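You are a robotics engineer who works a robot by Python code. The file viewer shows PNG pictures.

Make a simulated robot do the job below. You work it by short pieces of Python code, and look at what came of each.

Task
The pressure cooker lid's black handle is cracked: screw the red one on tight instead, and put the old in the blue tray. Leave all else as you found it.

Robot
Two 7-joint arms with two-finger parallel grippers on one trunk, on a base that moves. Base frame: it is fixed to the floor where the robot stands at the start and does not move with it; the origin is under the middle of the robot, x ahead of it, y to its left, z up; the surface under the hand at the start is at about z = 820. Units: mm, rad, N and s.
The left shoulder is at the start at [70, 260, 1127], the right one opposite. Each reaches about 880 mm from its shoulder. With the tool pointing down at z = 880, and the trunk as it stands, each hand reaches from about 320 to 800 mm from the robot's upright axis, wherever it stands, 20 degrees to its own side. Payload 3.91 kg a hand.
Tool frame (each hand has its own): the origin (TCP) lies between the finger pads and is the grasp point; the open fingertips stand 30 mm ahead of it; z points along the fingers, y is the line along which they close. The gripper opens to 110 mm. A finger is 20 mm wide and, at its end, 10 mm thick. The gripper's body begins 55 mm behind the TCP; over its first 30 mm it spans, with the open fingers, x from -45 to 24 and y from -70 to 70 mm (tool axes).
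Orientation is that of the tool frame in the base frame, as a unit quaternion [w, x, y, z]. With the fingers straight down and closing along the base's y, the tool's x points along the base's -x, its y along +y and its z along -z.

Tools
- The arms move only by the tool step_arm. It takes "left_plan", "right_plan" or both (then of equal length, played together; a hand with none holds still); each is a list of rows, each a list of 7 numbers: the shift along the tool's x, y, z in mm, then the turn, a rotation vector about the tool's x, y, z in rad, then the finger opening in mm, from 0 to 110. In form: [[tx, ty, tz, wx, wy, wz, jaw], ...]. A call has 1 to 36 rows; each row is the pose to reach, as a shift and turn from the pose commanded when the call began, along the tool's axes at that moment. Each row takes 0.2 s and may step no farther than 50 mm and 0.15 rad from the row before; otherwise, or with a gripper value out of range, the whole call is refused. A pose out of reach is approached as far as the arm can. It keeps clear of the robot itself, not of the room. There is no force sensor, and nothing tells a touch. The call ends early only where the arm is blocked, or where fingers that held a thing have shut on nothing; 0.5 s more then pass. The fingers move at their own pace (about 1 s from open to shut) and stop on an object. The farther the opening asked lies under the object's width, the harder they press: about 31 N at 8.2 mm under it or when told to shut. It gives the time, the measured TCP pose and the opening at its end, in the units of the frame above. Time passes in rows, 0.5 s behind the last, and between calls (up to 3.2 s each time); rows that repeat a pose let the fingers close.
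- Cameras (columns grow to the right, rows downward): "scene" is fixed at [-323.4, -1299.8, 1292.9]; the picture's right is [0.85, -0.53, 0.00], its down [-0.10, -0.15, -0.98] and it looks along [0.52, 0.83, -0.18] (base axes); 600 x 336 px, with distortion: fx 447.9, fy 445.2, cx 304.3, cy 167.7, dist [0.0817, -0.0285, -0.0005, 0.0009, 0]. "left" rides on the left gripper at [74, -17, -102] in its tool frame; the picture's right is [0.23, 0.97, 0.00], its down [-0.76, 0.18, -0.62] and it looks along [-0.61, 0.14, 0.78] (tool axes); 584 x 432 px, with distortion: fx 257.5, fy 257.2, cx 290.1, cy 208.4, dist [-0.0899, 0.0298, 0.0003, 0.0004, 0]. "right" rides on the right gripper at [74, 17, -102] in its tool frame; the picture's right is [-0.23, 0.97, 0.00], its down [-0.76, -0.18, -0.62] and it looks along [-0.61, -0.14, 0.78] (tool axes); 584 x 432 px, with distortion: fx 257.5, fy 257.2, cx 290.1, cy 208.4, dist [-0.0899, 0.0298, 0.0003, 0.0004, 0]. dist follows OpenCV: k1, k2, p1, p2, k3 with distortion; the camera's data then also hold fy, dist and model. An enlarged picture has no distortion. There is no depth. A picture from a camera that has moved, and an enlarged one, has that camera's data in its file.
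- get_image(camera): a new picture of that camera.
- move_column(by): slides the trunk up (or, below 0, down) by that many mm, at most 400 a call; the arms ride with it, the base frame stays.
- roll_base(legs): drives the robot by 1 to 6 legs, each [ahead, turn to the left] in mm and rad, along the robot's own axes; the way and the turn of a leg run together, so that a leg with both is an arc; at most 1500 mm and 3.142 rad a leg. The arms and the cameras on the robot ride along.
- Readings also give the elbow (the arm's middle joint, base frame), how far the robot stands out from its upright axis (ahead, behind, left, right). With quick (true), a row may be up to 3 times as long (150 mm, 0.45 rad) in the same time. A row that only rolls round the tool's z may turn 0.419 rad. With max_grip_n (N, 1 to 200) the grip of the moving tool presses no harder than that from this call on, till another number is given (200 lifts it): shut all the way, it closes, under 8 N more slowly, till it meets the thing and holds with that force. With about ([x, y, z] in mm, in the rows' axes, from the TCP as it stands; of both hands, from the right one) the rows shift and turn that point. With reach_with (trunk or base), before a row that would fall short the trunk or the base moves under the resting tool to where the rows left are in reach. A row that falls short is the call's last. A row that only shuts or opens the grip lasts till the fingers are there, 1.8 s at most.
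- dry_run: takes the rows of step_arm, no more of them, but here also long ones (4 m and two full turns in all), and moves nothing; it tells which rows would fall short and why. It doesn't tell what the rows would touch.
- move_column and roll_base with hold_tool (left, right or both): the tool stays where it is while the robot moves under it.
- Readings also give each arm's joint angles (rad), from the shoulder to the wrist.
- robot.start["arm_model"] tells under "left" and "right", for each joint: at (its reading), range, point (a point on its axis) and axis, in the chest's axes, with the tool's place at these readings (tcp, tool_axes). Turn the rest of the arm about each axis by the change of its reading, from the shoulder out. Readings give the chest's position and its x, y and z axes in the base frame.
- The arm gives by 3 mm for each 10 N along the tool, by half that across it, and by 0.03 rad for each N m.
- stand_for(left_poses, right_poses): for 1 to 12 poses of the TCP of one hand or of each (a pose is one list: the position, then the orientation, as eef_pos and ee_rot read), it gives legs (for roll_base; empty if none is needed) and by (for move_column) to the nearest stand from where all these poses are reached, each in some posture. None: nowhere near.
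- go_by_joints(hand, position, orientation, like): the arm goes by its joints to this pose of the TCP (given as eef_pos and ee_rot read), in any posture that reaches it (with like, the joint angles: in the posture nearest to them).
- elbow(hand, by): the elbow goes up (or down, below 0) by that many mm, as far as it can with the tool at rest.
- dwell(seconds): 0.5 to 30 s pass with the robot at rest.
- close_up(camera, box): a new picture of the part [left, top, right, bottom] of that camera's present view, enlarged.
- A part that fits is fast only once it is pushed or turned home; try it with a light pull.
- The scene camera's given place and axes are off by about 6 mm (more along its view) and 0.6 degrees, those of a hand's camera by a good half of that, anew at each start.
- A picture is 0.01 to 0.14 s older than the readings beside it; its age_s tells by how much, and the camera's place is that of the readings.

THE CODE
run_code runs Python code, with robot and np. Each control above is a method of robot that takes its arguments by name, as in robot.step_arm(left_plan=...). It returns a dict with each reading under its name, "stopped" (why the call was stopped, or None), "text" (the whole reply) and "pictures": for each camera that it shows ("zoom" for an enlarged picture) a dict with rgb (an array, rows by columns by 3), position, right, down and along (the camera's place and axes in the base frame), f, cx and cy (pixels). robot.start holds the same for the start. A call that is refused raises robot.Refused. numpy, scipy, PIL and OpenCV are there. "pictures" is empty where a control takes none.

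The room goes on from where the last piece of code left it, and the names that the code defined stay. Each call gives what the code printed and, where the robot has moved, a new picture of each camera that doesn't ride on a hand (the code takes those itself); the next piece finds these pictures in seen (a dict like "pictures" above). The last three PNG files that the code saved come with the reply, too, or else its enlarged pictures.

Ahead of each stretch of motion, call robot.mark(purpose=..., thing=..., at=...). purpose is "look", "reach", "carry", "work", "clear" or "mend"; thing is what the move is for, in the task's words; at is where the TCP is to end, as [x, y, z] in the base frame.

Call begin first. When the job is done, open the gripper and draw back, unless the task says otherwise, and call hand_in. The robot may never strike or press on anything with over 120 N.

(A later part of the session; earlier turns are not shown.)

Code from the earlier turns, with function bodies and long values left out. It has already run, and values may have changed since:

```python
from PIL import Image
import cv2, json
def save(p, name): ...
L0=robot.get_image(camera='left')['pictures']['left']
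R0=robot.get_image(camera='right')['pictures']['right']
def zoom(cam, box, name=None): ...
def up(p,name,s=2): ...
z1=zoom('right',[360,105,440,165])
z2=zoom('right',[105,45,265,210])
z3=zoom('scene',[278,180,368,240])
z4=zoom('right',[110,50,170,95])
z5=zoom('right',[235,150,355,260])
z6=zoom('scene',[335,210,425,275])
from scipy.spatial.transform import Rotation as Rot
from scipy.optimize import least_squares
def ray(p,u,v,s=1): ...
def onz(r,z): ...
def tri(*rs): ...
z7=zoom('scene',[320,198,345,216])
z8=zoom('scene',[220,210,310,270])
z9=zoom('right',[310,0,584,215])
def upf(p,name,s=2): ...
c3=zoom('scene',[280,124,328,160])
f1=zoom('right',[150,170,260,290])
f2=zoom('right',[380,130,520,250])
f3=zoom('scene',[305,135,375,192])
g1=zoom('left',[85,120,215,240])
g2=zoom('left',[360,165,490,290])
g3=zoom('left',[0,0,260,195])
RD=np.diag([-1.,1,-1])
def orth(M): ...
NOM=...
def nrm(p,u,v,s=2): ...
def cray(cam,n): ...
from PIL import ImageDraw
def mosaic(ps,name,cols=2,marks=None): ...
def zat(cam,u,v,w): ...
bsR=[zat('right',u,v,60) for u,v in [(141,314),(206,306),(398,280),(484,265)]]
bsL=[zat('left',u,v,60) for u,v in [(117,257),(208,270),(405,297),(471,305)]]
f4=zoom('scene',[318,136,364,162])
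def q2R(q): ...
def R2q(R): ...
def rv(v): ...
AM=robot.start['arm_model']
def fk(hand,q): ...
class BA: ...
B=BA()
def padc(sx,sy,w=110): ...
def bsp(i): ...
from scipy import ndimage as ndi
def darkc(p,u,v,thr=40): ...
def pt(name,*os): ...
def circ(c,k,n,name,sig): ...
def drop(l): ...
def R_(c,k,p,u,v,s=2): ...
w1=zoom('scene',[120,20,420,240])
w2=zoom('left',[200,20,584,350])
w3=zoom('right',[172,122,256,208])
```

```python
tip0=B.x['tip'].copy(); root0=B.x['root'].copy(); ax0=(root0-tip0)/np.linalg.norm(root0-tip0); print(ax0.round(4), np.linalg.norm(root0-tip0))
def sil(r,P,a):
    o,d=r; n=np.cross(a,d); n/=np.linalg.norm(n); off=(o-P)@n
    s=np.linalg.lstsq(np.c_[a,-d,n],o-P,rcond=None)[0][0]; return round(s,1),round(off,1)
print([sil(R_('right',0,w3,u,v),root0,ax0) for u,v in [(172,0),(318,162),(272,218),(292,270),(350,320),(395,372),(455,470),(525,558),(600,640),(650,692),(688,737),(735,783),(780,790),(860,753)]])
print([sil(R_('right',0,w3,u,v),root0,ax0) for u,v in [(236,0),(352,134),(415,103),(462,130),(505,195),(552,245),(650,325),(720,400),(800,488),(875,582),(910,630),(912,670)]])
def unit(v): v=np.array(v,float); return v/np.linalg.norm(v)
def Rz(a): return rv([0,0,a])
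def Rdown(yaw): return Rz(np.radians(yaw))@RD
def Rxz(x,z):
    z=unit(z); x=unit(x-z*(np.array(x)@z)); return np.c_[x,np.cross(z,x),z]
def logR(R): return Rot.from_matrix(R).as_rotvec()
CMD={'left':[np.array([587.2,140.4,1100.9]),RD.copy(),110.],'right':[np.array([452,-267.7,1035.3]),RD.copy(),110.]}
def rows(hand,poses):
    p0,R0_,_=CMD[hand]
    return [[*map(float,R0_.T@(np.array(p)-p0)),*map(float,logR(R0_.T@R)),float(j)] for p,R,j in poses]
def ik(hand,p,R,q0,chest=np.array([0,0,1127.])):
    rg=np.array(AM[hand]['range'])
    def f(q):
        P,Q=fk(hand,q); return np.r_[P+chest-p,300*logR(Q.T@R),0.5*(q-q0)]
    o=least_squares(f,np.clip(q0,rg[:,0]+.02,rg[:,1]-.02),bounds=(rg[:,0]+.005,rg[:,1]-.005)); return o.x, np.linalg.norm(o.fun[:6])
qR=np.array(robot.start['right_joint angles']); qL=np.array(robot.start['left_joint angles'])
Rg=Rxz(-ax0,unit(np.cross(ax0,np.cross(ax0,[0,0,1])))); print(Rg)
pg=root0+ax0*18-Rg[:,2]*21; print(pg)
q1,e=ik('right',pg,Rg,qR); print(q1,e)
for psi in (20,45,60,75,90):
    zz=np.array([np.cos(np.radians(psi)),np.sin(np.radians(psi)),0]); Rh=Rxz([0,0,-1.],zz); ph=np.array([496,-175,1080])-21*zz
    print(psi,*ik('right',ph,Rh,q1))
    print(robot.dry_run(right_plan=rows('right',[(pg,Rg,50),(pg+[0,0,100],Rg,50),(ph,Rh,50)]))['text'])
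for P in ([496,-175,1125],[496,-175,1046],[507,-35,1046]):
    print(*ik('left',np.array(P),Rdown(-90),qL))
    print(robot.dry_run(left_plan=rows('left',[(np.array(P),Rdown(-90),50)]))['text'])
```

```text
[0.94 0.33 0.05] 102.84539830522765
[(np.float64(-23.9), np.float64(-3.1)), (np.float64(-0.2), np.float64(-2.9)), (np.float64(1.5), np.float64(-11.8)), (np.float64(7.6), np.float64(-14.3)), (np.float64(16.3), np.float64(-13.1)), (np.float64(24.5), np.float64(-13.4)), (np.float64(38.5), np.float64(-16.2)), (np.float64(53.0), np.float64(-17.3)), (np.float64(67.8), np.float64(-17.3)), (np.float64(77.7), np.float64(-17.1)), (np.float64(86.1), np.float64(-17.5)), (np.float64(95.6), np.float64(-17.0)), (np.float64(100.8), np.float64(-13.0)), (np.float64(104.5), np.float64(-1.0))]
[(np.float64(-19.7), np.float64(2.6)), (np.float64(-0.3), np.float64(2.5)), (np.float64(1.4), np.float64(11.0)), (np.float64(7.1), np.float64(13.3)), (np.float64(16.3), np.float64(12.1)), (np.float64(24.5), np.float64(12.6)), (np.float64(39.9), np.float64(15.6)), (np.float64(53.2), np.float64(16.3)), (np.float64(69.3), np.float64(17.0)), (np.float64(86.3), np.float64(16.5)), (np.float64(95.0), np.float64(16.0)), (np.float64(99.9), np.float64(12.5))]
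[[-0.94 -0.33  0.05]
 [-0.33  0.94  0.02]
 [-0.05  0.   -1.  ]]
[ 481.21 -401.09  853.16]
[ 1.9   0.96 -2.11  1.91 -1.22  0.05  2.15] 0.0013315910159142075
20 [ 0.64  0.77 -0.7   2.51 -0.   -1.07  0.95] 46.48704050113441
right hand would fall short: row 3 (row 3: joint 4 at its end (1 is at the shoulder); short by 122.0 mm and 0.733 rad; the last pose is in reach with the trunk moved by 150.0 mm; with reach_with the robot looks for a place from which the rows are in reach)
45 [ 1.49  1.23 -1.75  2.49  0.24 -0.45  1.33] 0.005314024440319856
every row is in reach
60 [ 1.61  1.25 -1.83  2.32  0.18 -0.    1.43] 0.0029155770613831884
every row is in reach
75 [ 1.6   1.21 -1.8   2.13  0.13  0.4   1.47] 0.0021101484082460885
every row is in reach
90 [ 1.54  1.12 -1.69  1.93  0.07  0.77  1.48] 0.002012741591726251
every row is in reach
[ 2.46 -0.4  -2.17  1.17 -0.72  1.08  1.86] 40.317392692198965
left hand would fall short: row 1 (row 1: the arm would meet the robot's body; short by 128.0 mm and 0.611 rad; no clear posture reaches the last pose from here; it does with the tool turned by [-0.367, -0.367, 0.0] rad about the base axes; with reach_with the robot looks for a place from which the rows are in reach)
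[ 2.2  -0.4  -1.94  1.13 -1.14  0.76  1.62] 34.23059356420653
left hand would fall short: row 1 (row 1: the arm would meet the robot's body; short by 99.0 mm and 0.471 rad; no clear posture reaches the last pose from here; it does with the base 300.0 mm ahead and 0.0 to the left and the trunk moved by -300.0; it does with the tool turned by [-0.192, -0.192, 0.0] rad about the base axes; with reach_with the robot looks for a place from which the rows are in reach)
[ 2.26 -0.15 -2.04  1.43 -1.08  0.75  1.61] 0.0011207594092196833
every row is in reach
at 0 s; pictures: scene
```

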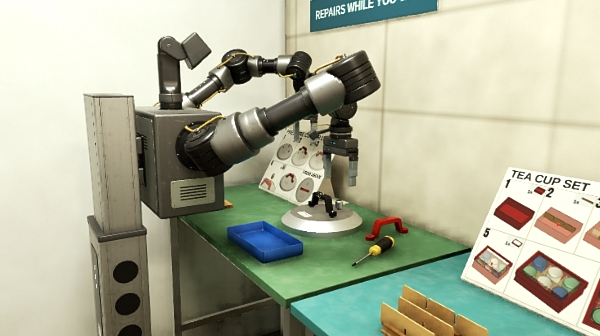

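```python
def P7(p,R): return [*map(float,p),*map(float,R2q(R))]
zz=np.array([np.cos(1.1),np.sin(1.1),0]); Rh=Rxz([0,0,-1.],zz)
Lp=[([496,-175,1100],Rdown(-90)),([496,-175,1040],Rdown(-90)),([507,-35,1040],Rdown(-90))]
Rp=[(pg,Rg),(np.array([496,-175,1060])-21*zz,Rh),([507,-35,912],Rdown(85)),([507,-35,990],Rdown(85)),([496,-175,912],Rdown(85)),([615,-302,895],Rdown(0)),([245,-180,900],Rdown(90)),([245,-110,865],Rdown(90)),([245,-250,865],Rdown(90)),([685,-302,865],Rdown(0))]
print(robot.stand_for(left_poses=[P7(*a) for a in Lp], right_poses=[P7(*a) for a in Rp])['text'])
print(robot.stand_for(left_poses=[P7(*a) for a in Lp], right_poses=[P7(*a) for a in Rp[:7]])['text'])
for hd in (-8,-12,-16,-20):
    Q=Rz(-np.radians(hd)); print('heading',hd)
    for p,R in Lp: q,e=ik('left',Q@p,Q@R,qL); print(' L',p,q,round(e,1))
    for p,R in Rp: q,e=ik('right',Q@np.array(p),Q@R,q1); print(' R',np.array(p),q,round(e,1))
```

```text
legs: [[0.0, -0.785], [106.1, 0.0], [0.0, 0.785]]
by: 200.0
legs: [[0.0, -0.785], [106.1, 0.0], [0.0, 0.785]]
by: 200.0
heading -8
 L [496, -175, 1100] [ 2.42 -0.4  -2.29  1.14 -0.78  1.12  1.86] 0.7
 L [496, -175, 1040] [ 2.25 -0.37 -2.14  1.16 -1.02  0.9   1.74] 0.0
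 L [507, -35, 1040] [ 2.23  0.04 -2.    1.61 -1.15  0.64  1.71] 0.0
 R [ 481.21 -401.09  853.16] [ 1.84  0.74 -2.07  1.77 -1.18  0.11  2.11] 0.0
 R [ 486.47 -193.72 1060.  ] [ 1.48  1.03 -1.71  2.15  0.14  0.12  1.41] 0.0
 R [507 -35 912] [ 1.94 -0.14 -1.99  1.47 -1.14  0.41  1.57] 0.0
 R [507 -35 990] [ 2.1  -0.13 -1.95  1.45 -1.18  0.57  1.54] 0.0
 R [ 496 -175  912] [ 1.95  0.22 -2.    1.75 -1.17  0.3   1.46] 0.0
 R [ 615 -302  895] [ 1.82  0.23 -2.1   1.07 -1.27  0.43  2.28] 0.0
 R [ 245 -180  900] [ 2.43 -0.19 -2.56  2.51 -0.24  0.01  2.01] 41.6
 R [ 245 -110  865] [ 2.37 -0.4  -2.41  2.51 -0.27 -0.16  2.26] 6.7
 R [ 245 -250  865] [ 2.16  0.19 -2.56  2.51 -0.58 -0.11  1.76] 50.2
 R [ 685 -302  865] [ 1.68 -0.07 -2.56  0.47 -1.07  0.91  2.17] 7.3
heading -12
 L [496, -175, 1100] [ 2.36 -0.3  -2.17  1.17 -1.05  1.01  1.73] 0.0
 L [496, -175, 1040] [ 2.23 -0.27 -2.09  1.26 -1.08  0.82  1.77] 0.0
 L [507, -35, 1040] [ 2.23  0.13 -1.99  1.69 -1.17  0.61  1.76] 0.0
 R [ 481.21 -401.09  853.16] [ 1.82  0.63 -2.06  1.69 -1.17  0.14  2.08] 0.0
 R [ 486.47 -193.72 1060.  ] [ 1.45  0.93 -1.66  2.09  0.1   0.15  1.42] 0.0
 R [507 -35 912] [ 1.96 -0.24 -2.02  1.38 -1.11  0.47  1.52] 0.0
 R [507 -35 990] [ 2.12 -0.23 -1.99  1.36 -1.13  0.63  1.5 ] 0.0
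 R [ 496 -175  912] [ 1.95  0.12 -2.01  1.66 -1.15  0.34  1.41] 0.0
 R [ 615 -302  895] [ 1.82  0.08 -2.18  0.94 -1.22  0.54  2.23] 0.0
 R [ 245 -180  900] [ 2.47 -0.25 -2.56  2.51 -0.18 -0.01  1.97] 26.4
 R [ 245 -110  865] [ 1.89 -0.11 -1.87  2.51 -1.12 -0.07  2.35] 0.0
 R [ 245 -250  865] [ 2.19  0.11 -2.56  2.51 -0.52 -0.12  1.75] 34.5
 R [ 685 -302  865] [ 1.68 -0.14 -2.56  0.46 -1.02  0.91  2.2 ] 20.6
heading -16
 L [496, -175, 1100] [ 2.34 -0.2  -2.11  1.26 -1.13  0.93  1.74] 0.0
 L [496, -175, 1040] [ 2.22 -0.16 -2.05  1.35 -1.13  0.75  1.81] 0.0
 L [507, -35, 1040] [ 2.23  0.23 -1.98  1.78 -1.2   0.58  1.81] 0.0
 R [ 481.21 -401.09  853.16] [ 1.81  0.52 -2.05  1.61 -1.16  0.17  2.04] 0.0
 R [ 486.47 -193.72 1060.  ] [ 1.44  0.82 -1.62  2.03  0.07  0.18  1.42] 0.0
 R [507 -35 912] [ 1.97 -0.34 -2.05  1.29 -1.06  0.53  1.48] 0.0
 R [507 -35 990] [ 2.14 -0.33 -2.04  1.28 -1.07  0.7   1.47] 0.0
 R [ 496 -175  912] [ 1.95  0.02 -2.02  1.57 -1.13  0.38  1.36] 0.0
 R [ 615 -302  895] [ 1.83 -0.07 -2.35  0.82 -1.11  0.72  2.25] 0.0
 R [ 245 -180  900] [ 2.51 -0.31 -2.56  2.51 -0.12 -0.03  1.94] 11.4
 R [ 245 -110  865] [ 1.85 -0.13 -1.82  2.45 -1.17 -0.03  2.26] 0.0
 R [ 245 -250  865] [ 2.22  0.03 -2.56  2.51 -0.47 -0.14  1.74] 18.8
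 R [ 685 -302  865] [ 1.67 -0.21 -2.56  0.45 -0.98  0.9   2.23] 34.2
heading -20
 L [496, -175, 1100] [ 2.33 -0.1  -2.07  1.35 -1.19  0.86  1.77] 0.0
 L [496, -175, 1040] [ 2.21 -0.06 -2.02  1.44 -1.16  0.69  1.85] 0.0
 L [507, -35, 1040] [ 2.24  0.32 -1.98  1.86 -1.22  0.56  1.86] 0.0
 R [ 481.21 -401.09  853.16] [ 1.8   0.41 -2.05  1.52 -1.15  0.21  2.  ] 0.0
 R [ 486.47 -193.72 1060.  ] [ 1.42  0.72 -1.59  1.96  0.03  0.21  1.42] 0.0
 R [507 -35 912] [ 1.78 -0.4  -1.72  1.05 -1.46  0.28  1.19] 3.4
 R [507 -35 990] [ 2.02 -0.4  -1.82  1.09 -1.37  0.55  1.23] 5.3
 R [ 496 -175  912] [ 1.96 -0.08 -2.05  1.48 -1.09  0.43  1.31] 0.0
 R [ 615 -302  895] [ 1.83 -0.22 -2.56  0.73 -0.92  0.91  2.36] 0.0
 R [ 245 -180  900] [ 2.2  -0.04 -2.11  2.51 -0.75  0.    2.02] 0.0
 R [ 245 -110  865] [ 1.85 -0.17 -1.81  2.39 -1.18 -0.01  2.17] 0.0
 R [ 245 -250  865] [ 2.25 -0.05 -2.56  2.51 -0.42 -0.16  1.72] 3.2
 R [ 685 -302  865] [ 1.67 -0.28 -2.56  0.44 -0.94  0.9   2.25] 48.0
at 0 s; pictures: scene
```

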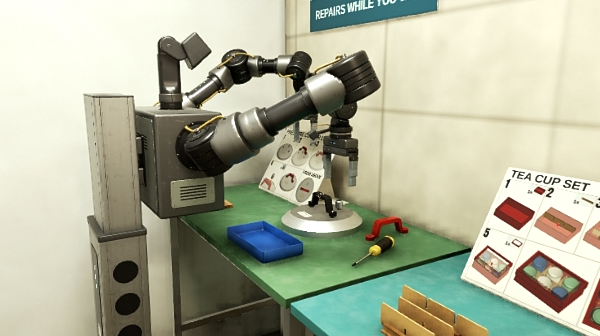

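```python
def test(hand,poses,hd,back=0,dz=0):
    Q=Rz(-np.radians(hd))
    t=robot.dry_run(**{hand+'_plan':rows(hand,[(Q@np.array(p,float)+[back,0,-dz],Q@R,50) for p,R in poses])})['text']
    return t[:210]
for hd,back,dz in [(-12,0,0),(-14,0,0),(-12,0,100),(-12,40,0),(-12,40,100),(-12,0,200)]:
    print('==',hd,back,dz)
    print(' L',test('left',Lp,hd,back,dz))
    print(' R1',test('right',Rp[:2],hd,back,dz))
    print(' R2',test('right',[Rp[i] for i in (4,3,2,5)],hd,back,dz))
    print(' R3',test('right',[Rp[i] for i in (4,6,7,8)],hd,back,dz))
```

```text
== -12 0 0
 L left hand would fall short: row 1 (row 1: the arm would meet the robot's body; short by 6.0 mm and 0.035 rad; another posture of the arm reaches the last pose; with reach_with the robot looks for a place from w
 R1 every row is in reach
 R2 every row is in reach
 R3 right hand would fall short: row 2, 3, 4 (row 2: joint 4 at its end (1 is at the shoulder); short by 38.0 mm and 0.017 rad; the last pose is in reach with the trunk moved by 100.0 mm; with reach_with the robot 
== -14 0 0
 L every row is in reach
 R1 every row is in reach
 R2 right hand would fall short: row 2, 3, 4 (row 2: the arm would meet the other arm; short by 16.0 mm and 0.0 rad; another posture of the arm reaches the last pose; with reach_with the robot looks for a place fro
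 R3 right hand would fall short: row 2, 3, 4 (row 2: joint 4 at its end (1 is at the shoulder); short by 28.0 mm and 0.017 rad; the last pose is in reach with the trunk moved by 100.0 mm; with reach_with the robot 
== -12 0 100
 L every row is in reach
 R1 every row is in reach
 R2 every row is in reach
 R3 every row is in reach
== -12 40 0
 L left hand would fall short: row 1, 2 (row 1: the arm would meet the robot's body; short by 31.0 mm and 0.209 rad; another posture of the arm reaches the last pose; with reach_with the robot looks for a place fr
 R1 every row is in reach
 R2 right hand would fall short: row 2, 3, 4 (row 2: the arm would meet the other arm; short by 38.0 mm and 0.0 rad; another posture of the arm reaches the last pose; with reach_with the robot looks for a place fro
 R3 right hand would fall short: row 4 (row 4: joint 3, 4 at its end (1 is at the shoulder); short by 23.0 mm and 0.0 rad; the last pose is in reach with the trunk moved by 50.0 mm; with reach_with the robot looks 
== -12 40 100
 L every row is in reach
 R1 every row is in reach
 R2 right hand would fall short: row 2, 3, 4 (row 2: the arm would meet the other arm; short by 29.0 mm and 0.0 rad; another posture of the arm reaches the last pose; with reach_with the robot looks for a place fro
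 R3 every row is in reach
== -12 0 200
 L every row is in reach
 R1 every row is in reach
 R2 every row is in reach
 R3 every row is in reach
at 0 s; pictures: scene
```

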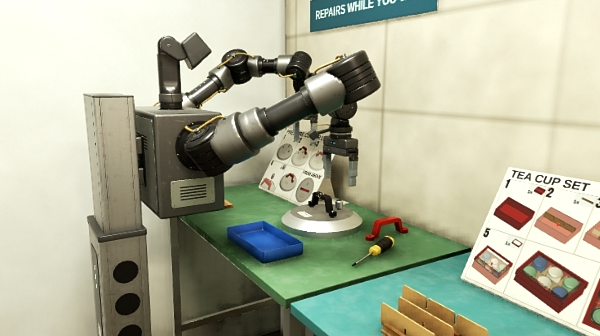

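```python
hd=-13; Q=Rz(-np.radians(hd)); ch=np.array([0,0,1127+110.])
for p,R in Lp: q,e=ik('left',Q@p,Q@R,qL,ch); print(' L',p,q,round(e,1))
for p,R in Rp: q,e=ik('right',Q@np.array(p),Q@R,q1,ch); print(' R',np.array(p),q,round(e,1))
ok=[test('left',Lp,hd,0,110),test('right',Rp[:2],hd,0,110),test('right',[Rp[i] for i in (4,5)],hd,0,110),test('right',[Rp[i] for i in (4,6,7,8)],hd,0,110)]
print(ok)
LOG=[]
if all(o.startswith('every') for o in ok):
    robot.mark(purpose='reach',thing='screwdriver',at=[481,-401,853])
    r=robot.roll_base(legs=[[0,-0.225]]); print(r['text']); LOG.append(r)
    r=robot.move_column(by=110,hold_tool='both'); print(r['text']); LOG.append(r)
```

```text
L [496, -175, 1100] [ 2.13 -0.23 -2.07  1.33 -1.07  0.68  1.82] 0.0
 L [496, -175, 1040] [ 2.02 -0.23 -2.1   1.35 -1.03  0.56  1.85] 0.0
 L [507, -35, 1040] [ 2.03  0.15 -2.05  1.78 -1.09  0.36  1.84] 0.0
 R [ 481.21 -401.09  853.16] [ 1.61  0.56 -2.11  1.55 -1.    0.02  2.  ] 0.0
 R [ 486.47 -193.72 1060.  ] [ 1.23  0.85 -1.72  1.96  0.2   0.24  1.2 ] 0.0
 R [507 -35 912] [ 1.74 -0.3  -2.13  1.28 -1.02  0.32  1.49] 0.0
 R [507 -35 990] [ 1.9  -0.27 -2.05  1.35 -1.08  0.43  1.51] 0.0
 R [ 496 -175  912] [ 1.75  0.06 -2.11  1.57 -1.05  0.18  1.37] 0.0
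 R [ 615 -302  895] [ 1.62  0.02 -2.26  0.81 -1.07  0.5   2.25] 0.0
 R [ 245 -180  900] [ 1.62  0.08 -2.02  2.51 -1.26 -0.32  2.14] 0.0
 R [ 245 -110  865] [ 1.52 -0.12 -2.03  2.32 -1.26 -0.34  2.18] 0.0
 R [ 245 -250  865] [ 1.52  0.35 -2.1   2.48 -1.25 -0.45  1.84] 0.0
 R [ 685 -302  865] [ 1.48 -0.16 -2.56  0.37 -0.88  0.8   2.25] 32.8
['every row is in reach', 'every row is in reach', 'every row is in reach', 'every row is in reach']
time: 1.4
left_eef_pos: [604.0, 6.0, 1099.9]
left_ee_rot: [-0.001, 0.112, 0.994, 0.0]
left_width: 110.0
left_joint angles: [2.225, 0.117, -2.068, 1.206, -1.463, 0.744, 2.534]
left_elbow: [430.9, 183.1, 1347.3]
right_eef_pos: [380.0, -360.7, 1035.8]
right_ee_rot: [-0.001, 0.113, 0.994, 0.0]
right_width: 109.9
right_joint angles: [2.194, 0.686, -1.841, 2.077, -1.461, 0.48, 2.923]
right_elbow: [213.9, -537.0, 1302.3]
trunk travel left (down, up): [-637.0, 303.0]
robot x, y, heading: [-3.6, 0.1, -0.223]
stands out: [642.0, 284.0, 360.0, 549.0]
chest position: [1.0, 0.4, 1128.5]
chest axes: [[0.9746, -0.224, -0.0005], [0.224, 0.9746, -0.0009], [0.0007, 0.0008, 1.0]]
time: 3.7
left_eef_pos: [602.7, 6.2, 1101.3]
left_ee_rot: [0.0, 0.112, 0.994, 0.0]
left_width: 110.0
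left_joint angles: [2.042, 0.202, -2.016, 1.401, -1.314, 0.511, 2.73]
left_elbow: [471.4, 211.2, 1393.7]
right_eef_pos: [379.5, -361.0, 1035.6]
right_ee_rot: [-0.001, 0.112, 0.994, 0.0]
right_width: 109.9
right_joint angles: [1.969, 0.7, -1.913, 2.138, -1.342, 0.213, 2.981]
right_elbow: [240.9, -553.0, 1345.4]
trunk travel left (down, up): [-747.0, 193.0]
robot x, y, heading: [-3.7, 0.1, -0.223]
stands out: [638.0, 284.0, 387.0, 556.0]
chest position: [0.6, -1.1, 1237.5]
chest axes: [[0.9747, -0.2235, -0.0002], [0.2235, 0.9747, 0.0001], [0.0001, -0.0001, 1.0]]
at 4 s; pictures: scene
```

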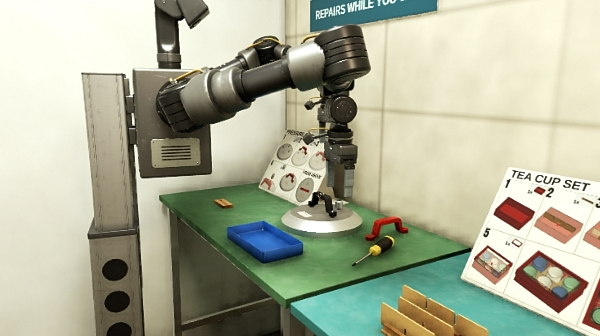

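```python
def pic(c): return robot.get_image(camera=c)['pictures'][c]
def poses_of(r,hand,p=None):
    pe=np.array(r[hand+'_eef_pos']); Re=q2R(r[hand+'_ee_rot'])
    C=np.array(r['chest axes']).T; P,Q=fk(hand,r[hand+'_joint angles']); pf=np.array(r['chest position'])+C@P; Rf=orth(C@Q)
    out=[(pe,Re),(pf,Rf)]
    if p is not None:
        Rc=orth(np.c_[p['right'],p['down'],p['along']])@NOM[hand][1].T; out.append((np.array(p['position'])-Rc@NOM[hand][0],Rc))
    return out
L1=pic('left');R1=pic('right')
for h,p in (('left',L1),('right',R1)):
    for P,Q in poses_of(r,h,p): print(h,P,logR(Q@RD.T)*1000)
print(robot.get_image(camera='left')['text'])
up(L1,'a.png'); up(R1,'b.png')
s1=zoom('scene',[300,110,390,205]); up(s1,'c.png')
```

```text
left [ 602.7    6.2 1101.3] [   0.      0.   -224.41]
left [ 603.75    4.67 1102.64] [   0.48   -0.09 -227.28]
left [ 603.18    7.02 1101.49] [   1.39    1.61 -226.36]
right [ 379.5 -361.  1035.6] [   0.      2.   -224.41]
right [ 380.3  -362.61 1036.78] [   0.37    0.88 -225.33]
right [ 381.34 -360.01 1035.77] [   0.3     1.66 -229.06]
taken
at 4 s; pictures: a.png, b.png, c.png
```

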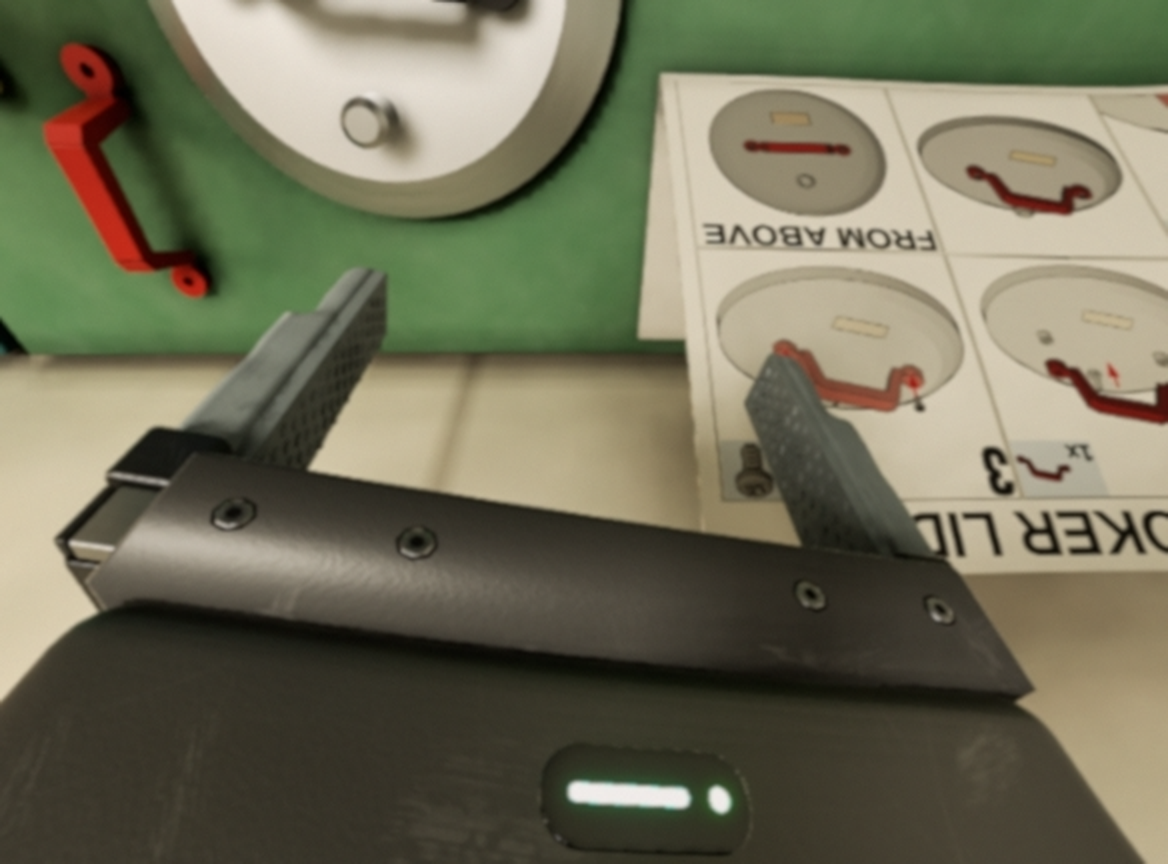

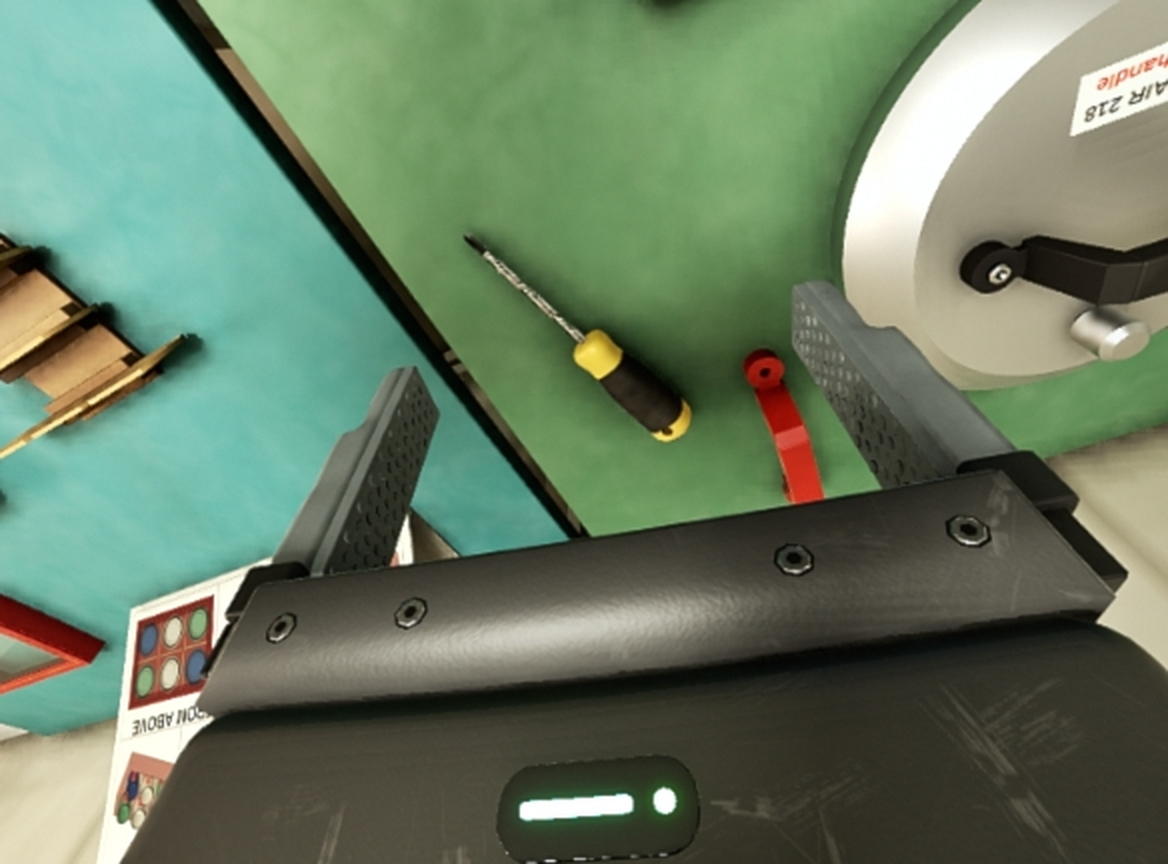

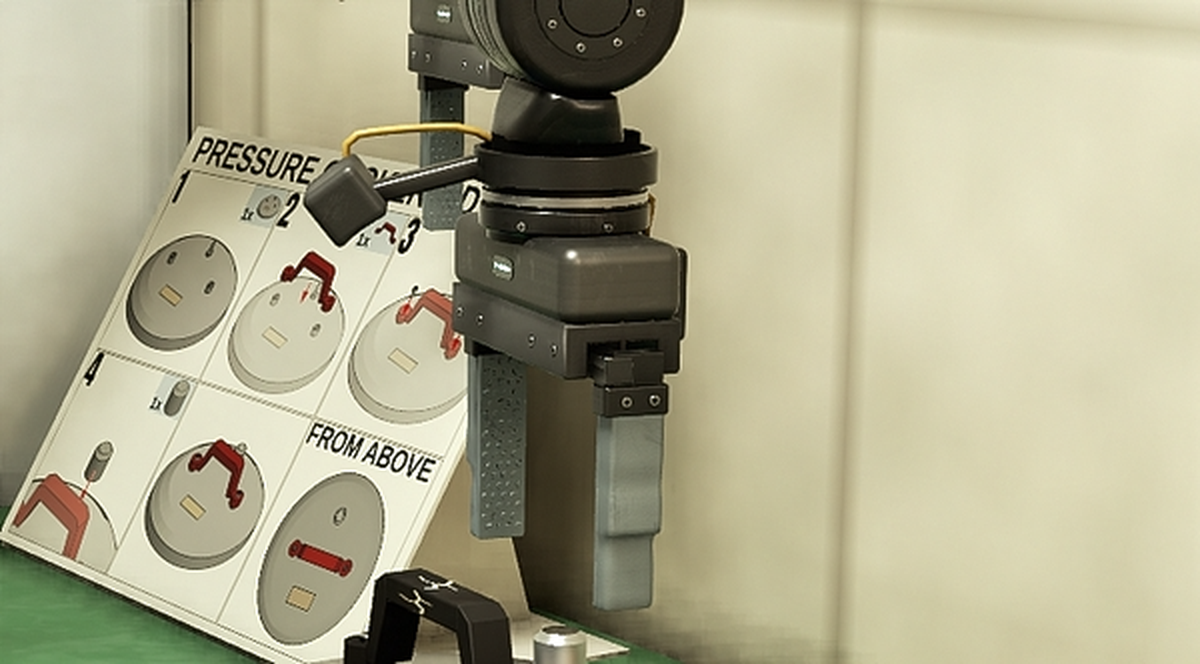

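```python
INTR={'left':L0,'right':R0,'scene':dict(f=447.9,fy=445.2,cx=304.3,cy=167.7,dist=np.array([0.0817,-0.0285,-0.0005,0.0009,0]))}
def meanpose(ps): return np.mean([p for p,_ in ps],0), orth(np.mean([R for _,R in ps],0))
def newstate(k,r,hands=('left','right')):
    for h in hands:
        P,Q=meanpose(poses_of(r,h,pic(h))); B.state(k,h,P,Q,0.6,0.0012)
        print('state',k,h,P,'minus cmd',P-CMD[h][0],logR(Q@CMD[h][1].T)*1000)
    B.c={}
def pnorm(c,k,X):
    t,R=B.cam(c,k); Y=R.T@(np.array(X,float)-t); return Y[:2]/Y[2]
def pfull(c,k,X):
    I=INTR[c]; K=np.array([[I['f'],0,I['cx']],[0,I['fy'],I['cy']],[0,0,1.]])
    return cv2.projectPoints(np.r_[pnorm(c,k,X),1.][None],np.zeros(3),np.zeros(3),K,np.array(I['dist']))[0][0,0]
def pz(p,c,k,X): n=pnorm(c,k,X); return n*p['f']+[p['cx'],p['cy']]
def look(c,k,X,mm=40):
    X=B.x[X][:3] if isinstance(X,str) else np.array(X,float)
    t,R=B.cam(c,k); w=max(mm*INTR[c]['f']/(R.T@(X-t))[2],20); u,v=pfull(c,k,X)
    p=zat(c,u,v,w); p['c']=c;p['k']=k;p['X']=X; return p
def show(ps,name,cols=2,mark=True):
    w=600;h=max(p['rgb'].shape[0] for p in ps); im=Image.new('RGB',(w*cols,h*((len(ps)+cols-1)//cols))); d=ImageDraw.Draw(im)
    for i,p in enumerate(ps):
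        o=np.array([(i%cols)*w,(i//cols)*h]); im.paste(Image.fromarray(p['rgb']),tuple(int(a) for a in o)); p['o']=o
        if mark and 'X' in p:
            u,v=pz(p,p['c'],p['k'],p['X'])+o; print(name,i,p['c'],'pred',round(u,1),round(v,1),'f',p['f'])
            for a,b in ((1,0),(-1,0),(0,1),(0,-1)): d.line([u+a*5,v+b*5,u+a*12,v+b*12],fill=(0,255,255))
    im.save(name)
def ob(p,u,v,e=1): return (p['c'],p['k'],p,(u-p['o'][0])*2+.5,(v-p['o'][1])*2+.5,2*e)
def nn(p,u,v): return nrm(p,u-p['o'][0],v-p['o'][1],1)
def rr(p,u,v): return cray(B.cam(p['c'],p['k']),nn(p,u,v))
newstate(1,r)
m1=[look('right',1,n) for n in ('A','r1','tip','valve')]; show(m1,'a.png')
m2=[look('right',1,'hole'),look('right',1,'lab1'),look('left',1,'valve'),look('left',1,'r1')]; show(m2,'b.png')
m3=[look('left',1,'card'),look('left',1,[685.4,-302.6,832]),look('scene',1,B.W(1,'right',[24,0,-64]),90),look('scene',1,B.W(1,'left',[24,0,-64]),90)]; show(m3,'c.png')
```

```text
state 1 left [ 603.21    5.96 1101.81] minus cmd [  16.01 -134.44    0.91] [   0.62    0.51 -226.01]
state 1 right [ 380.38 -361.21 1036.05] minus cmd [-71.62 -93.51   0.75] [   0.22    1.52 -226.27]
a.png 0 right pred 293.9 217.3 f 3374.5
a.png 1 right pred 894.1 215.9 f 3723.1
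a.png 2 right pred 295.5 655.0 f 3723.1
a.png 3 right pred 896.4 652.3 f 3581.4
b.png 0 right pred 295.5 220.6 f 3723.1
b.png 1 right pred 899.2 215.6 f 3184.2
b.png 2 left pred 296.2 658.3 f 3402.8
b.png 3 left pred 894.9 650.9 f 3723.1
c.png 0 left pred 287.5 219.8 f 3723.1
c.png 1 left pred 891.8 216.3 f 3723.1
c.png 2 scene pred 299.2 602.4 f 7014.8
c.png 3 scene pred 898.9 603.2 f 7014.8
at 4 s; pictures: a.png, b.png, c.png
```

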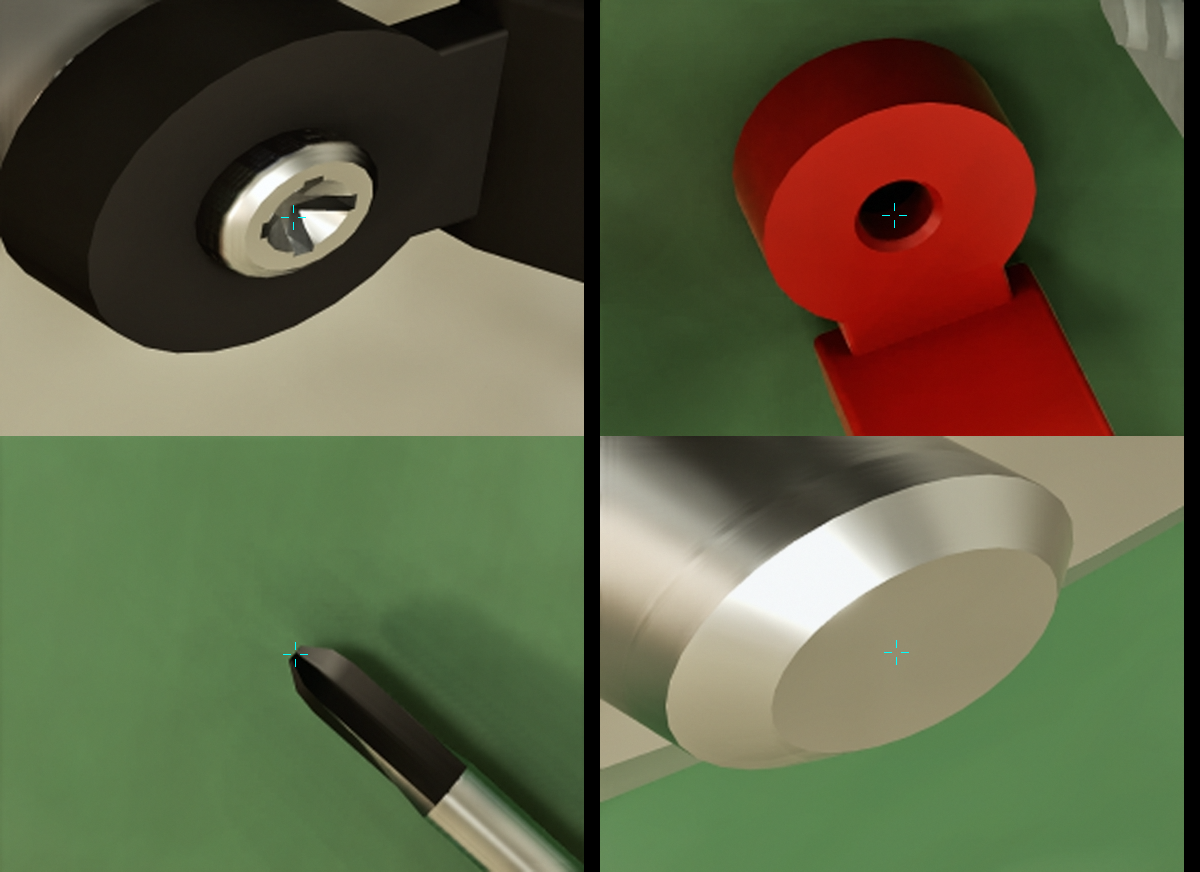

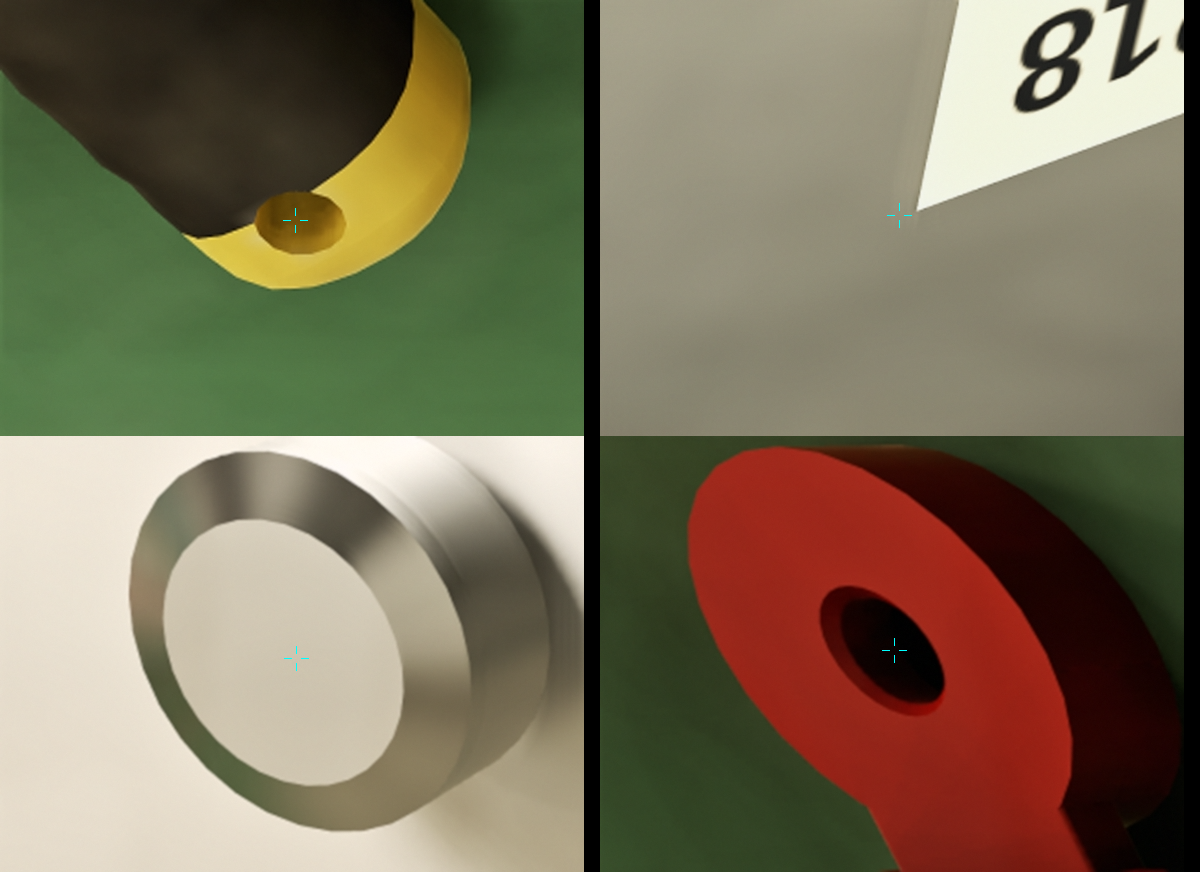

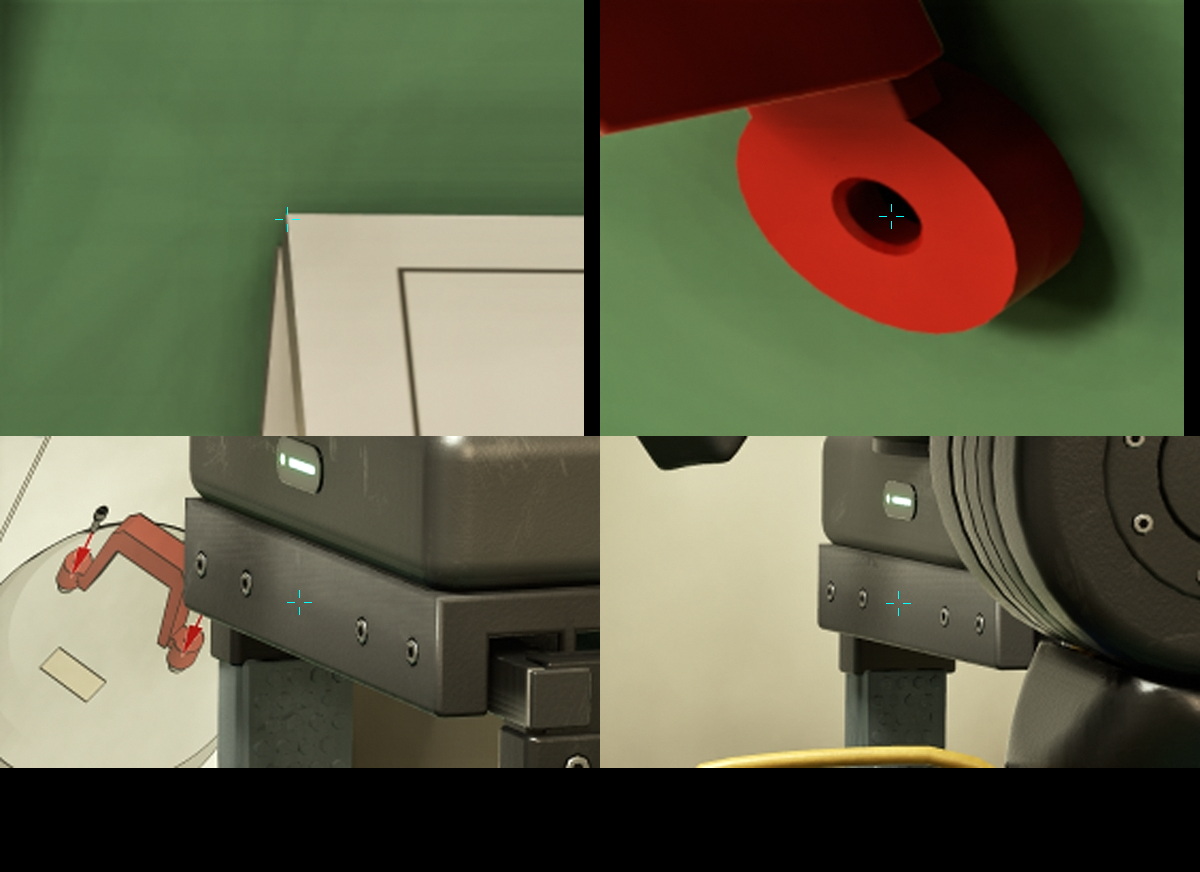

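```python
pt('A',ob(m1[0],310,216,2)); pt('r1',ob(m1[1],899,215.5),ob(m2[3],882.5,651,1.5)); pt('tip',ob(m1[2],294,653,2)); pt('valve',ob(m1[3],914,649,2),ob(m2[2],284,653,2))
pt('hole',ob(m2[0],300,222,2)); pt('lab1',ob(m2[1],917,211,1.5)); pt('card',ob(m3[0],287,213,1.5))
pt('r2',ob(m3[1],877,216,1),('scene',0,z6,844,188,1.5))
def bsobs(p,hand,uvs,e=1):
    for i,uv in enumerate(uvs):
        if uv is not None: B.see(f'bs{hand}{i}:{p["c"]}{p["k"]}',p['c'],p['k'],nn(p,*uv),lambda i=i:B.W(p['k'],hand,bsp(i)),e/p['f'])
bsobs(m3[2],'right',[(412,651),(362,631),(246,583),(201,564)]); bsobs(m3[3],'left',[(980,623),(944.5,616),(863,598.5),(830,591.5)])
B.obs.append(('rlevel',lambda:(B.x['r1'][2]-B.x['r2'][2])/0.1))
B.obs.append(('ABlevel',lambda:(B.x['A'][2]-B.x['B'][2])/0.2))
B.obs.append(('lablevel',lambda:np.array([B.x[f'lab{i}'][2]-B.x['lab1'][2] for i in (2,3,4)])/0.05))
B.obs.append(('ABsp',lambda:(np.linalg.norm(B.x['A']-B.x['B'])-np.linalg.norm(B.x['r1']-B.x['r2']))/0.1))
B.obs.append(('ABmid',lambda:((B.x['A']+B.x['B'])[:2]/2-B.x['lid'][:2])/0.1))
B.solve(); B.pr()
print(np.linalg.norm(B.x['r1']-B.x['r2']))
zA=B.x['A'][2]
e=[onz(rr(m1[0],u,v),zA)-B.x['A'] for u,v in [(313,180),(304,253),(262,231),(357,201)]]; print(e, [np.degrees(np.arctan2(a[1],a[0])) for a in (e[1]-e[0],e[3]-e[2])])
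print('top r',[np.linalg.norm(onz(rr(m1[0],u,v),zA)-B.x['A']) for u,v in [(245,243),(373,188),(345,162),(275,269)]])
print('hole r',[np.linalg.norm(onz(rr(m1[1],u,v),B.x['r1'][2])-B.x['r1']) for u,v in [(855,224),(943,207),(910,179),(888,251),(764,243),(1035,187)]])
```

```text
chi2 58.2 dof 117
  res circlidright0 -2.8825042136344408
Cleft [ 0.39 -0.81  0.91  1.7   2.64  1.53] +- [0.36 0.09 0.61 1.96 0.75 0.4 ]
Cright [ 5.77 -5.29  0.55  5.02  0.37  7.65] +- [0.36 0.07 0.62 2.   0.68 0.42]
Cscene [ 7.65  1.02  1.71 -9.4  -0.27 -5.13] +- [2.04 1.93 1.71 1.01 1.05 1.78]
P0left [-0.36 -0.03  0.49 -0.04  0.02  0.  ] +- [0.37 0.43 0.4  0.39 0.4  0.39]
P0right [-0.03  0.12  0.14 -0.   -0.02 -0.06] +- [0.32 0.35 0.32 0.38 0.38 0.38]
pad [ 9.65  0.87 29.96] +- [0.07 0.17 0.49]
bs [ 23.48  25.27  46.05 -64.08] +- [0.29 0.09 0.16 0.58]
A [ 496.47 -174.91  886.89] +- [0.49 0.35 0.73]
B [506.63 -35.19 886.9 ] +- [0.7  0.42 0.76]
r1 [ 544.77 -301.49  832.18] +- [0.57 0.4  0.8 ]
tip [ 368.03 -440.59  825.66] +- [0.57 0.57 0.89]
root [ 465.19 -406.71  831.27] +- [0.92 0.94 1.14]
hole [ 548.48 -380.68  851.55] +- [0.7  0.51 0.92]
lab1 [ 447.86 -130.85  865.08] +- [0.56 0.46 0.84]
lab2 [452.52 -70.49 865.08] +- [0.62 0.62 0.85]
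lab3 [426.21 -68.92 865.08] +- [0.58 0.6  0.85]
lab4 [ 421.51 -128.97  865.08] +- [0.57 0.53 0.85]
valve [ 569.37 -110.79  897.08] +- [0.48 0.34 0.71]
card [551.36  57.07 824.95] +- [0.59 0.44 1.27]
lid [ 501.6  -105.03  865.76  104.94] +- [0.54 0.36 0.84 0.29]
P1left [ 0.34  0.13 -0.47  0.47  0.28 -0.05] +- [0.36 0.39 0.37 0.89 0.97 0.91]
P1right [ 0.19 -0.25 -0.44 -0.55 -0.14 -0.3 ] +- [0.38 0.43 0.37 0.84 0.82 0.68]
r2 [ 684.81 -302.96  832.17] +- [0.7  0.52 0.8 ]
140.05363967174054
[array([-3.06,  0.11,  0.  ]), array([ 3.24, -0.29,  0.  ]), array([-0.22, -3.27,  0.  ]), array([0.33, 3.21, 0.  ])] [np.float64(-3.688457715962472), np.float64(85.13115473540944)]
top r [np.float64(4.435537433269287), np.float64(4.280082404079923), np.float64(4.224995073714377), np.float64(4.3444792194915145)]
hole r [np.float64(4.220640781523976), np.float64(4.186617539642655), np.float64(4.248998415232245), np.float64(4.148421282880023), np.float64(12.979172393958912), np.float64(12.918557228549952)]
at 4 s; pictures: none, as the robot has not moved
```

```python
B.c={}
for h in ('left','right'):
    P,Q=B.pose(1,h); CMD[h]=[P.copy(),Rz(-0.2262)@RD,110.]
def interp(a,b,t): return (a[0]+(b[0]-a[0])*t, a[1]@rv(logR(a[1].T@b[1])*t), a[2]+(b[2]-a[2])*t)
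def dense(hand,wps,blend=40):
    W=[tuple(CMD[hand])]+[(np.array(p,float),R,float(j)) for p,R,j in wps]
    ln=[max(np.linalg.norm(b[0]-a[0]),100*np.linalg.norm(logR(a[1].T@b[1])),1e-6) for a,b in zip(W,W[1:])]
    out=[]; t0=0
    for i in range(len(W)-1):
        t1=1 if i==len(W)-2 else 1-min(0.5,blend/ln[i])
        out+=[interp(W[i],W[i+1],t) for t in np.linspace(t0,t1,30)]
        if i<len(W)-2:
            t0=min(0.5,blend/ln[i+1]); a=out[-1]; c=interp(W[i+1],W[i+2],t0)
            out+=[interp(interp(a,W[i+1],t),interp(W[i+1],c,t),t) for t in np.linspace(0,1,20)]
    return out
def path(hand,wps,v=40,w=0.135,n=None,blend=40,ease=(2,3)):
    D=dense(hand,wps,blend)
    s=np.r_[0,np.cumsum([max(np.linalg.norm(b[0]-a[0])/v,np.linalg.norm(logR(a[1].T@b[1]))/w,1e-9) for a,b in zip(D,D[1:])])]
    m=max(int(np.ceil(s[-1]+sum(ease)/2)),2); n=max(n or m,m)
    t=np.arange(n)+0.5; vel=np.minimum(1,np.minimum(t/ease[0],(n-t)/ease[1])); u=np.cumsum(vel)/vel.sum()*s[-1]
    out=[]
    for x in u:
        i=min(np.searchsorted(s,x),len(s)-1); out.append(interp(D[i-1],D[i],min(1,(x-s[i-1])/(s[i]-s[i-1]))))
    out[-1]=D[-1]; return out
def both(lw,rw,**k):
    n=max(len(path('left',lw,**k)),len(path('right',rw,**k))); return dict(left=path('left',lw,n=n,**k),right=path('right',rw,n=n,**k))
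def dry(**pl): return robot.dry_run(**{h+'_plan':rows(h,p) for h,p in pl.items()})['text']
def report(r,hands):
    for h in hands:
        print(h,'pos',r[h+'_eef_pos'],'err',np.array(r[h+'_eef_pos'])-CMD[h][0],'rot err',(logR(q2R(r[h+'_ee_rot'])@CMD[h][1].T)*1000).round(0),'w',r[h+'_width'],'q',r[h+'_joint angles'])
    print('t',r['time'],'chest',r['chest position'],'stopped',r['stopped'])
def go(left=None,right=None,quiet=False,**kw):
    global r
    pl={h:p for h,p in (('left',left),('right',right)) if p is not None}
    r=robot.step_arm(**{h+'_plan':rows(h,p) for h,p in pl.items()},**kw); LOG.append(r)
    for h,p in pl.items(): CMD[h]=[p[-1][0].copy(),orth(p[-1][1]),p[-1][2]]
    if not quiet or r['stopped']: report(r,pl)
    if r['stopped']: print(r['text']); raise RuntimeError('stopped')
    return r
def jaw(hand,j): return [(CMD[hand][0],CMD[hand][1],j)]
tip0=B.x['tip'].copy(); root0=B.x['root'].copy(); ax0=unit(root0-tip0)
Rg=Rxz(-ax0,unit(np.cross(ax0,np.cross(ax0,[0,0,1])))); pg=root0+ax0*17.5-Rg[:,2]*21; print(pg)
A=B.x['A'].copy()
pl=both([([A[0],A[1],1165],Rdown(-117),56)],[(pg-70*Rg[:,2],Rg,50),(pg,Rg,50)])
print(len(pl['left']),dry(**pl))
Q=Rz(0.2255); ch=np.array([0,0,1237.])
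print(ik('left',Q@[A[0],A[1],1165],Q@Rdown(-117),qL,ch))
def Rtilt(head,pitch):
    h=np.array([np.cos(np.radians(head)),np.sin(np.radians(head)),0]); z=h*np.cos(np.radians(pitch))-np.array([0,0,np.sin(np.radians(pitch))]); return Rxz(np.array([0,0,-1.])-h*0.01,z)
for head,pitch in [(0,50),(15,50),(30,50),(30,55),(20,60)]:
    R=Rtilt(head,pitch); p=np.array([440,-105,872])-30*R[:,2]
    print(head,pitch,ik('right',Q@p,Q@R,q1,ch),'cam',p+R@B.mount('right')[0],dry(right=[(p,R,20)]))
```

```text
[ 480.61 -401.33  853.19]
16 every row is in reach
(array([ 2.31, -0.26, -2.18,  1.3 , -0.94,  0.89,  1.38]), np.float64(0.0018569364871628483))
0 50 (array([ 1.15,  0.19, -1.61,  2.02, -1.46, -1.12,  3.  ]), np.float64(52.20602076949474)) cam [294.4  -93.29 921.42] right hand would fall short: row 1 (row 1: joint 5, 7 at its end (1 is at the shoulder); short by 282.0 mm and 0.698 rad; another posture of the arm reaches the last pose; with reach_with the robot looks for a place from which the rows are in reach)
15 50 (array([ 1.27,  0.17, -1.72,  2.14, -1.46, -1.05,  3.  ]), np.float64(6.508313233917093)) cam [ 296.33 -131.38  921.42] right hand would fall short: row 1 (row 1: joint 5, 7 at its end (1 is at the shoulder); short by 267.0 mm and 0.768 rad; another posture of the arm reaches the last pose; with reach_with the robot looks for a place from which the rows are in reach)
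30 50 (array([ 1.42,  0.31, -1.93,  2.18, -0.8 , -0.92,  2.34]), np.float64(0.0019399330201545141)) cam [ 308.06 -167.66  921.42] every row is in reach
30 55 (array([ 1.48,  0.26, -1.93,  2.15, -0.92, -0.81,  2.48]), np.float64(0.0019652392744459904)) cam [ 312.27 -165.23  933.93] every row is in reach
20 60 (array([ 1.55,  0.12, -1.95,  2.11, -1.12, -0.73,  2.9 ]), np.float64(0.002940565935109192)) cam [ 309.32 -140.11  945.96] right hand would fall short: row 1 (row 1: joint 5, 7 at its end (1 is at the shoulder); short by 243.0 mm and 0.646 rad; another posture of the arm reaches the last pose; with reach_with the robot looks for a place from which the rows are in reach)
at 4 s; pictures: scene
```

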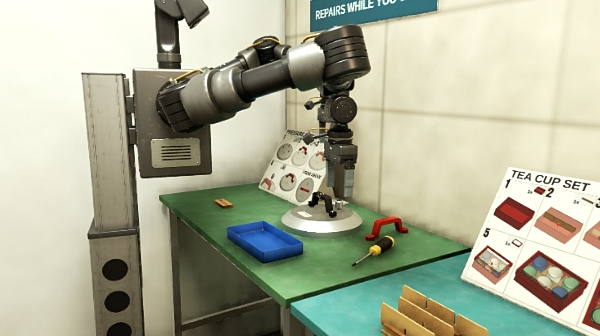

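```python
robot.mark(purpose='reach',thing='screwdriver',at=[float(a) for a in pg.round(0)])
go(**pl)
newstate(2,r)
R2=pic('right'); L2=pic('left'); mosaic([L2,R2],'a.png')
m1=[look('scene',2,pg-[0,0,15],150),look('right',2,pg-[0,0,21],120),look('left',2,'A'),look('left',2,'B')]; show(m1,'b.png')
m2=[look('left',2,'valve'),look('left',2,'r1'),look('left',2,'lab1'),look('left',2,'lab3')]; show(m2,'c.png')
```

```text
left pos [497.1, -174.5, 1165.7] err [0.63 0.41 0.7 ] rot err [ 6. -1. -1.] w 55.1 q [2.292, -0.264, -2.152, 1.272, -1.005, 0.885, 1.339]
right pos [481.1, -402.5, 853.5] err [ 0.49 -1.17  0.31] rot err [2. 4. 0.] w 51.9 q [1.628, 0.557, -2.147, 1.557, -0.976, 0.035, 2.014]
t 7.3 chest [0.5, -1.3, 1236.8] stopped None
state 2 left [ 497.15 -175.96 1165.27] minus cmd [ 0.68 -1.05  0.27] [ 5.83 -0.71  0.3 ]
state 2 right [ 480.86 -401.64  853.54] minus cmd [ 0.25 -0.31  0.34] [ 3.35  3.25 -0.92]
b.png 0 scene pred 304.1 168.8 f 4942.7
b.png 1 right pred 890.4 220.5 f 685.8
b.png 2 left pred 296.6 657.1 f 3723.1
b.png 3 left pred 889.5 -381.0 f 3393.7
c.png 0 left pred 297.0 183.3 f 3723.1
c.png 1 left pred 892.3 221.2 f 3723.1
c.png 2 left pred 297.8 661.0 f 3723.1
c.png 3 left pred 887.7 546.2 f 3723.1
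at 7 s; pictures: scene, a.png, b.png, c.png
```

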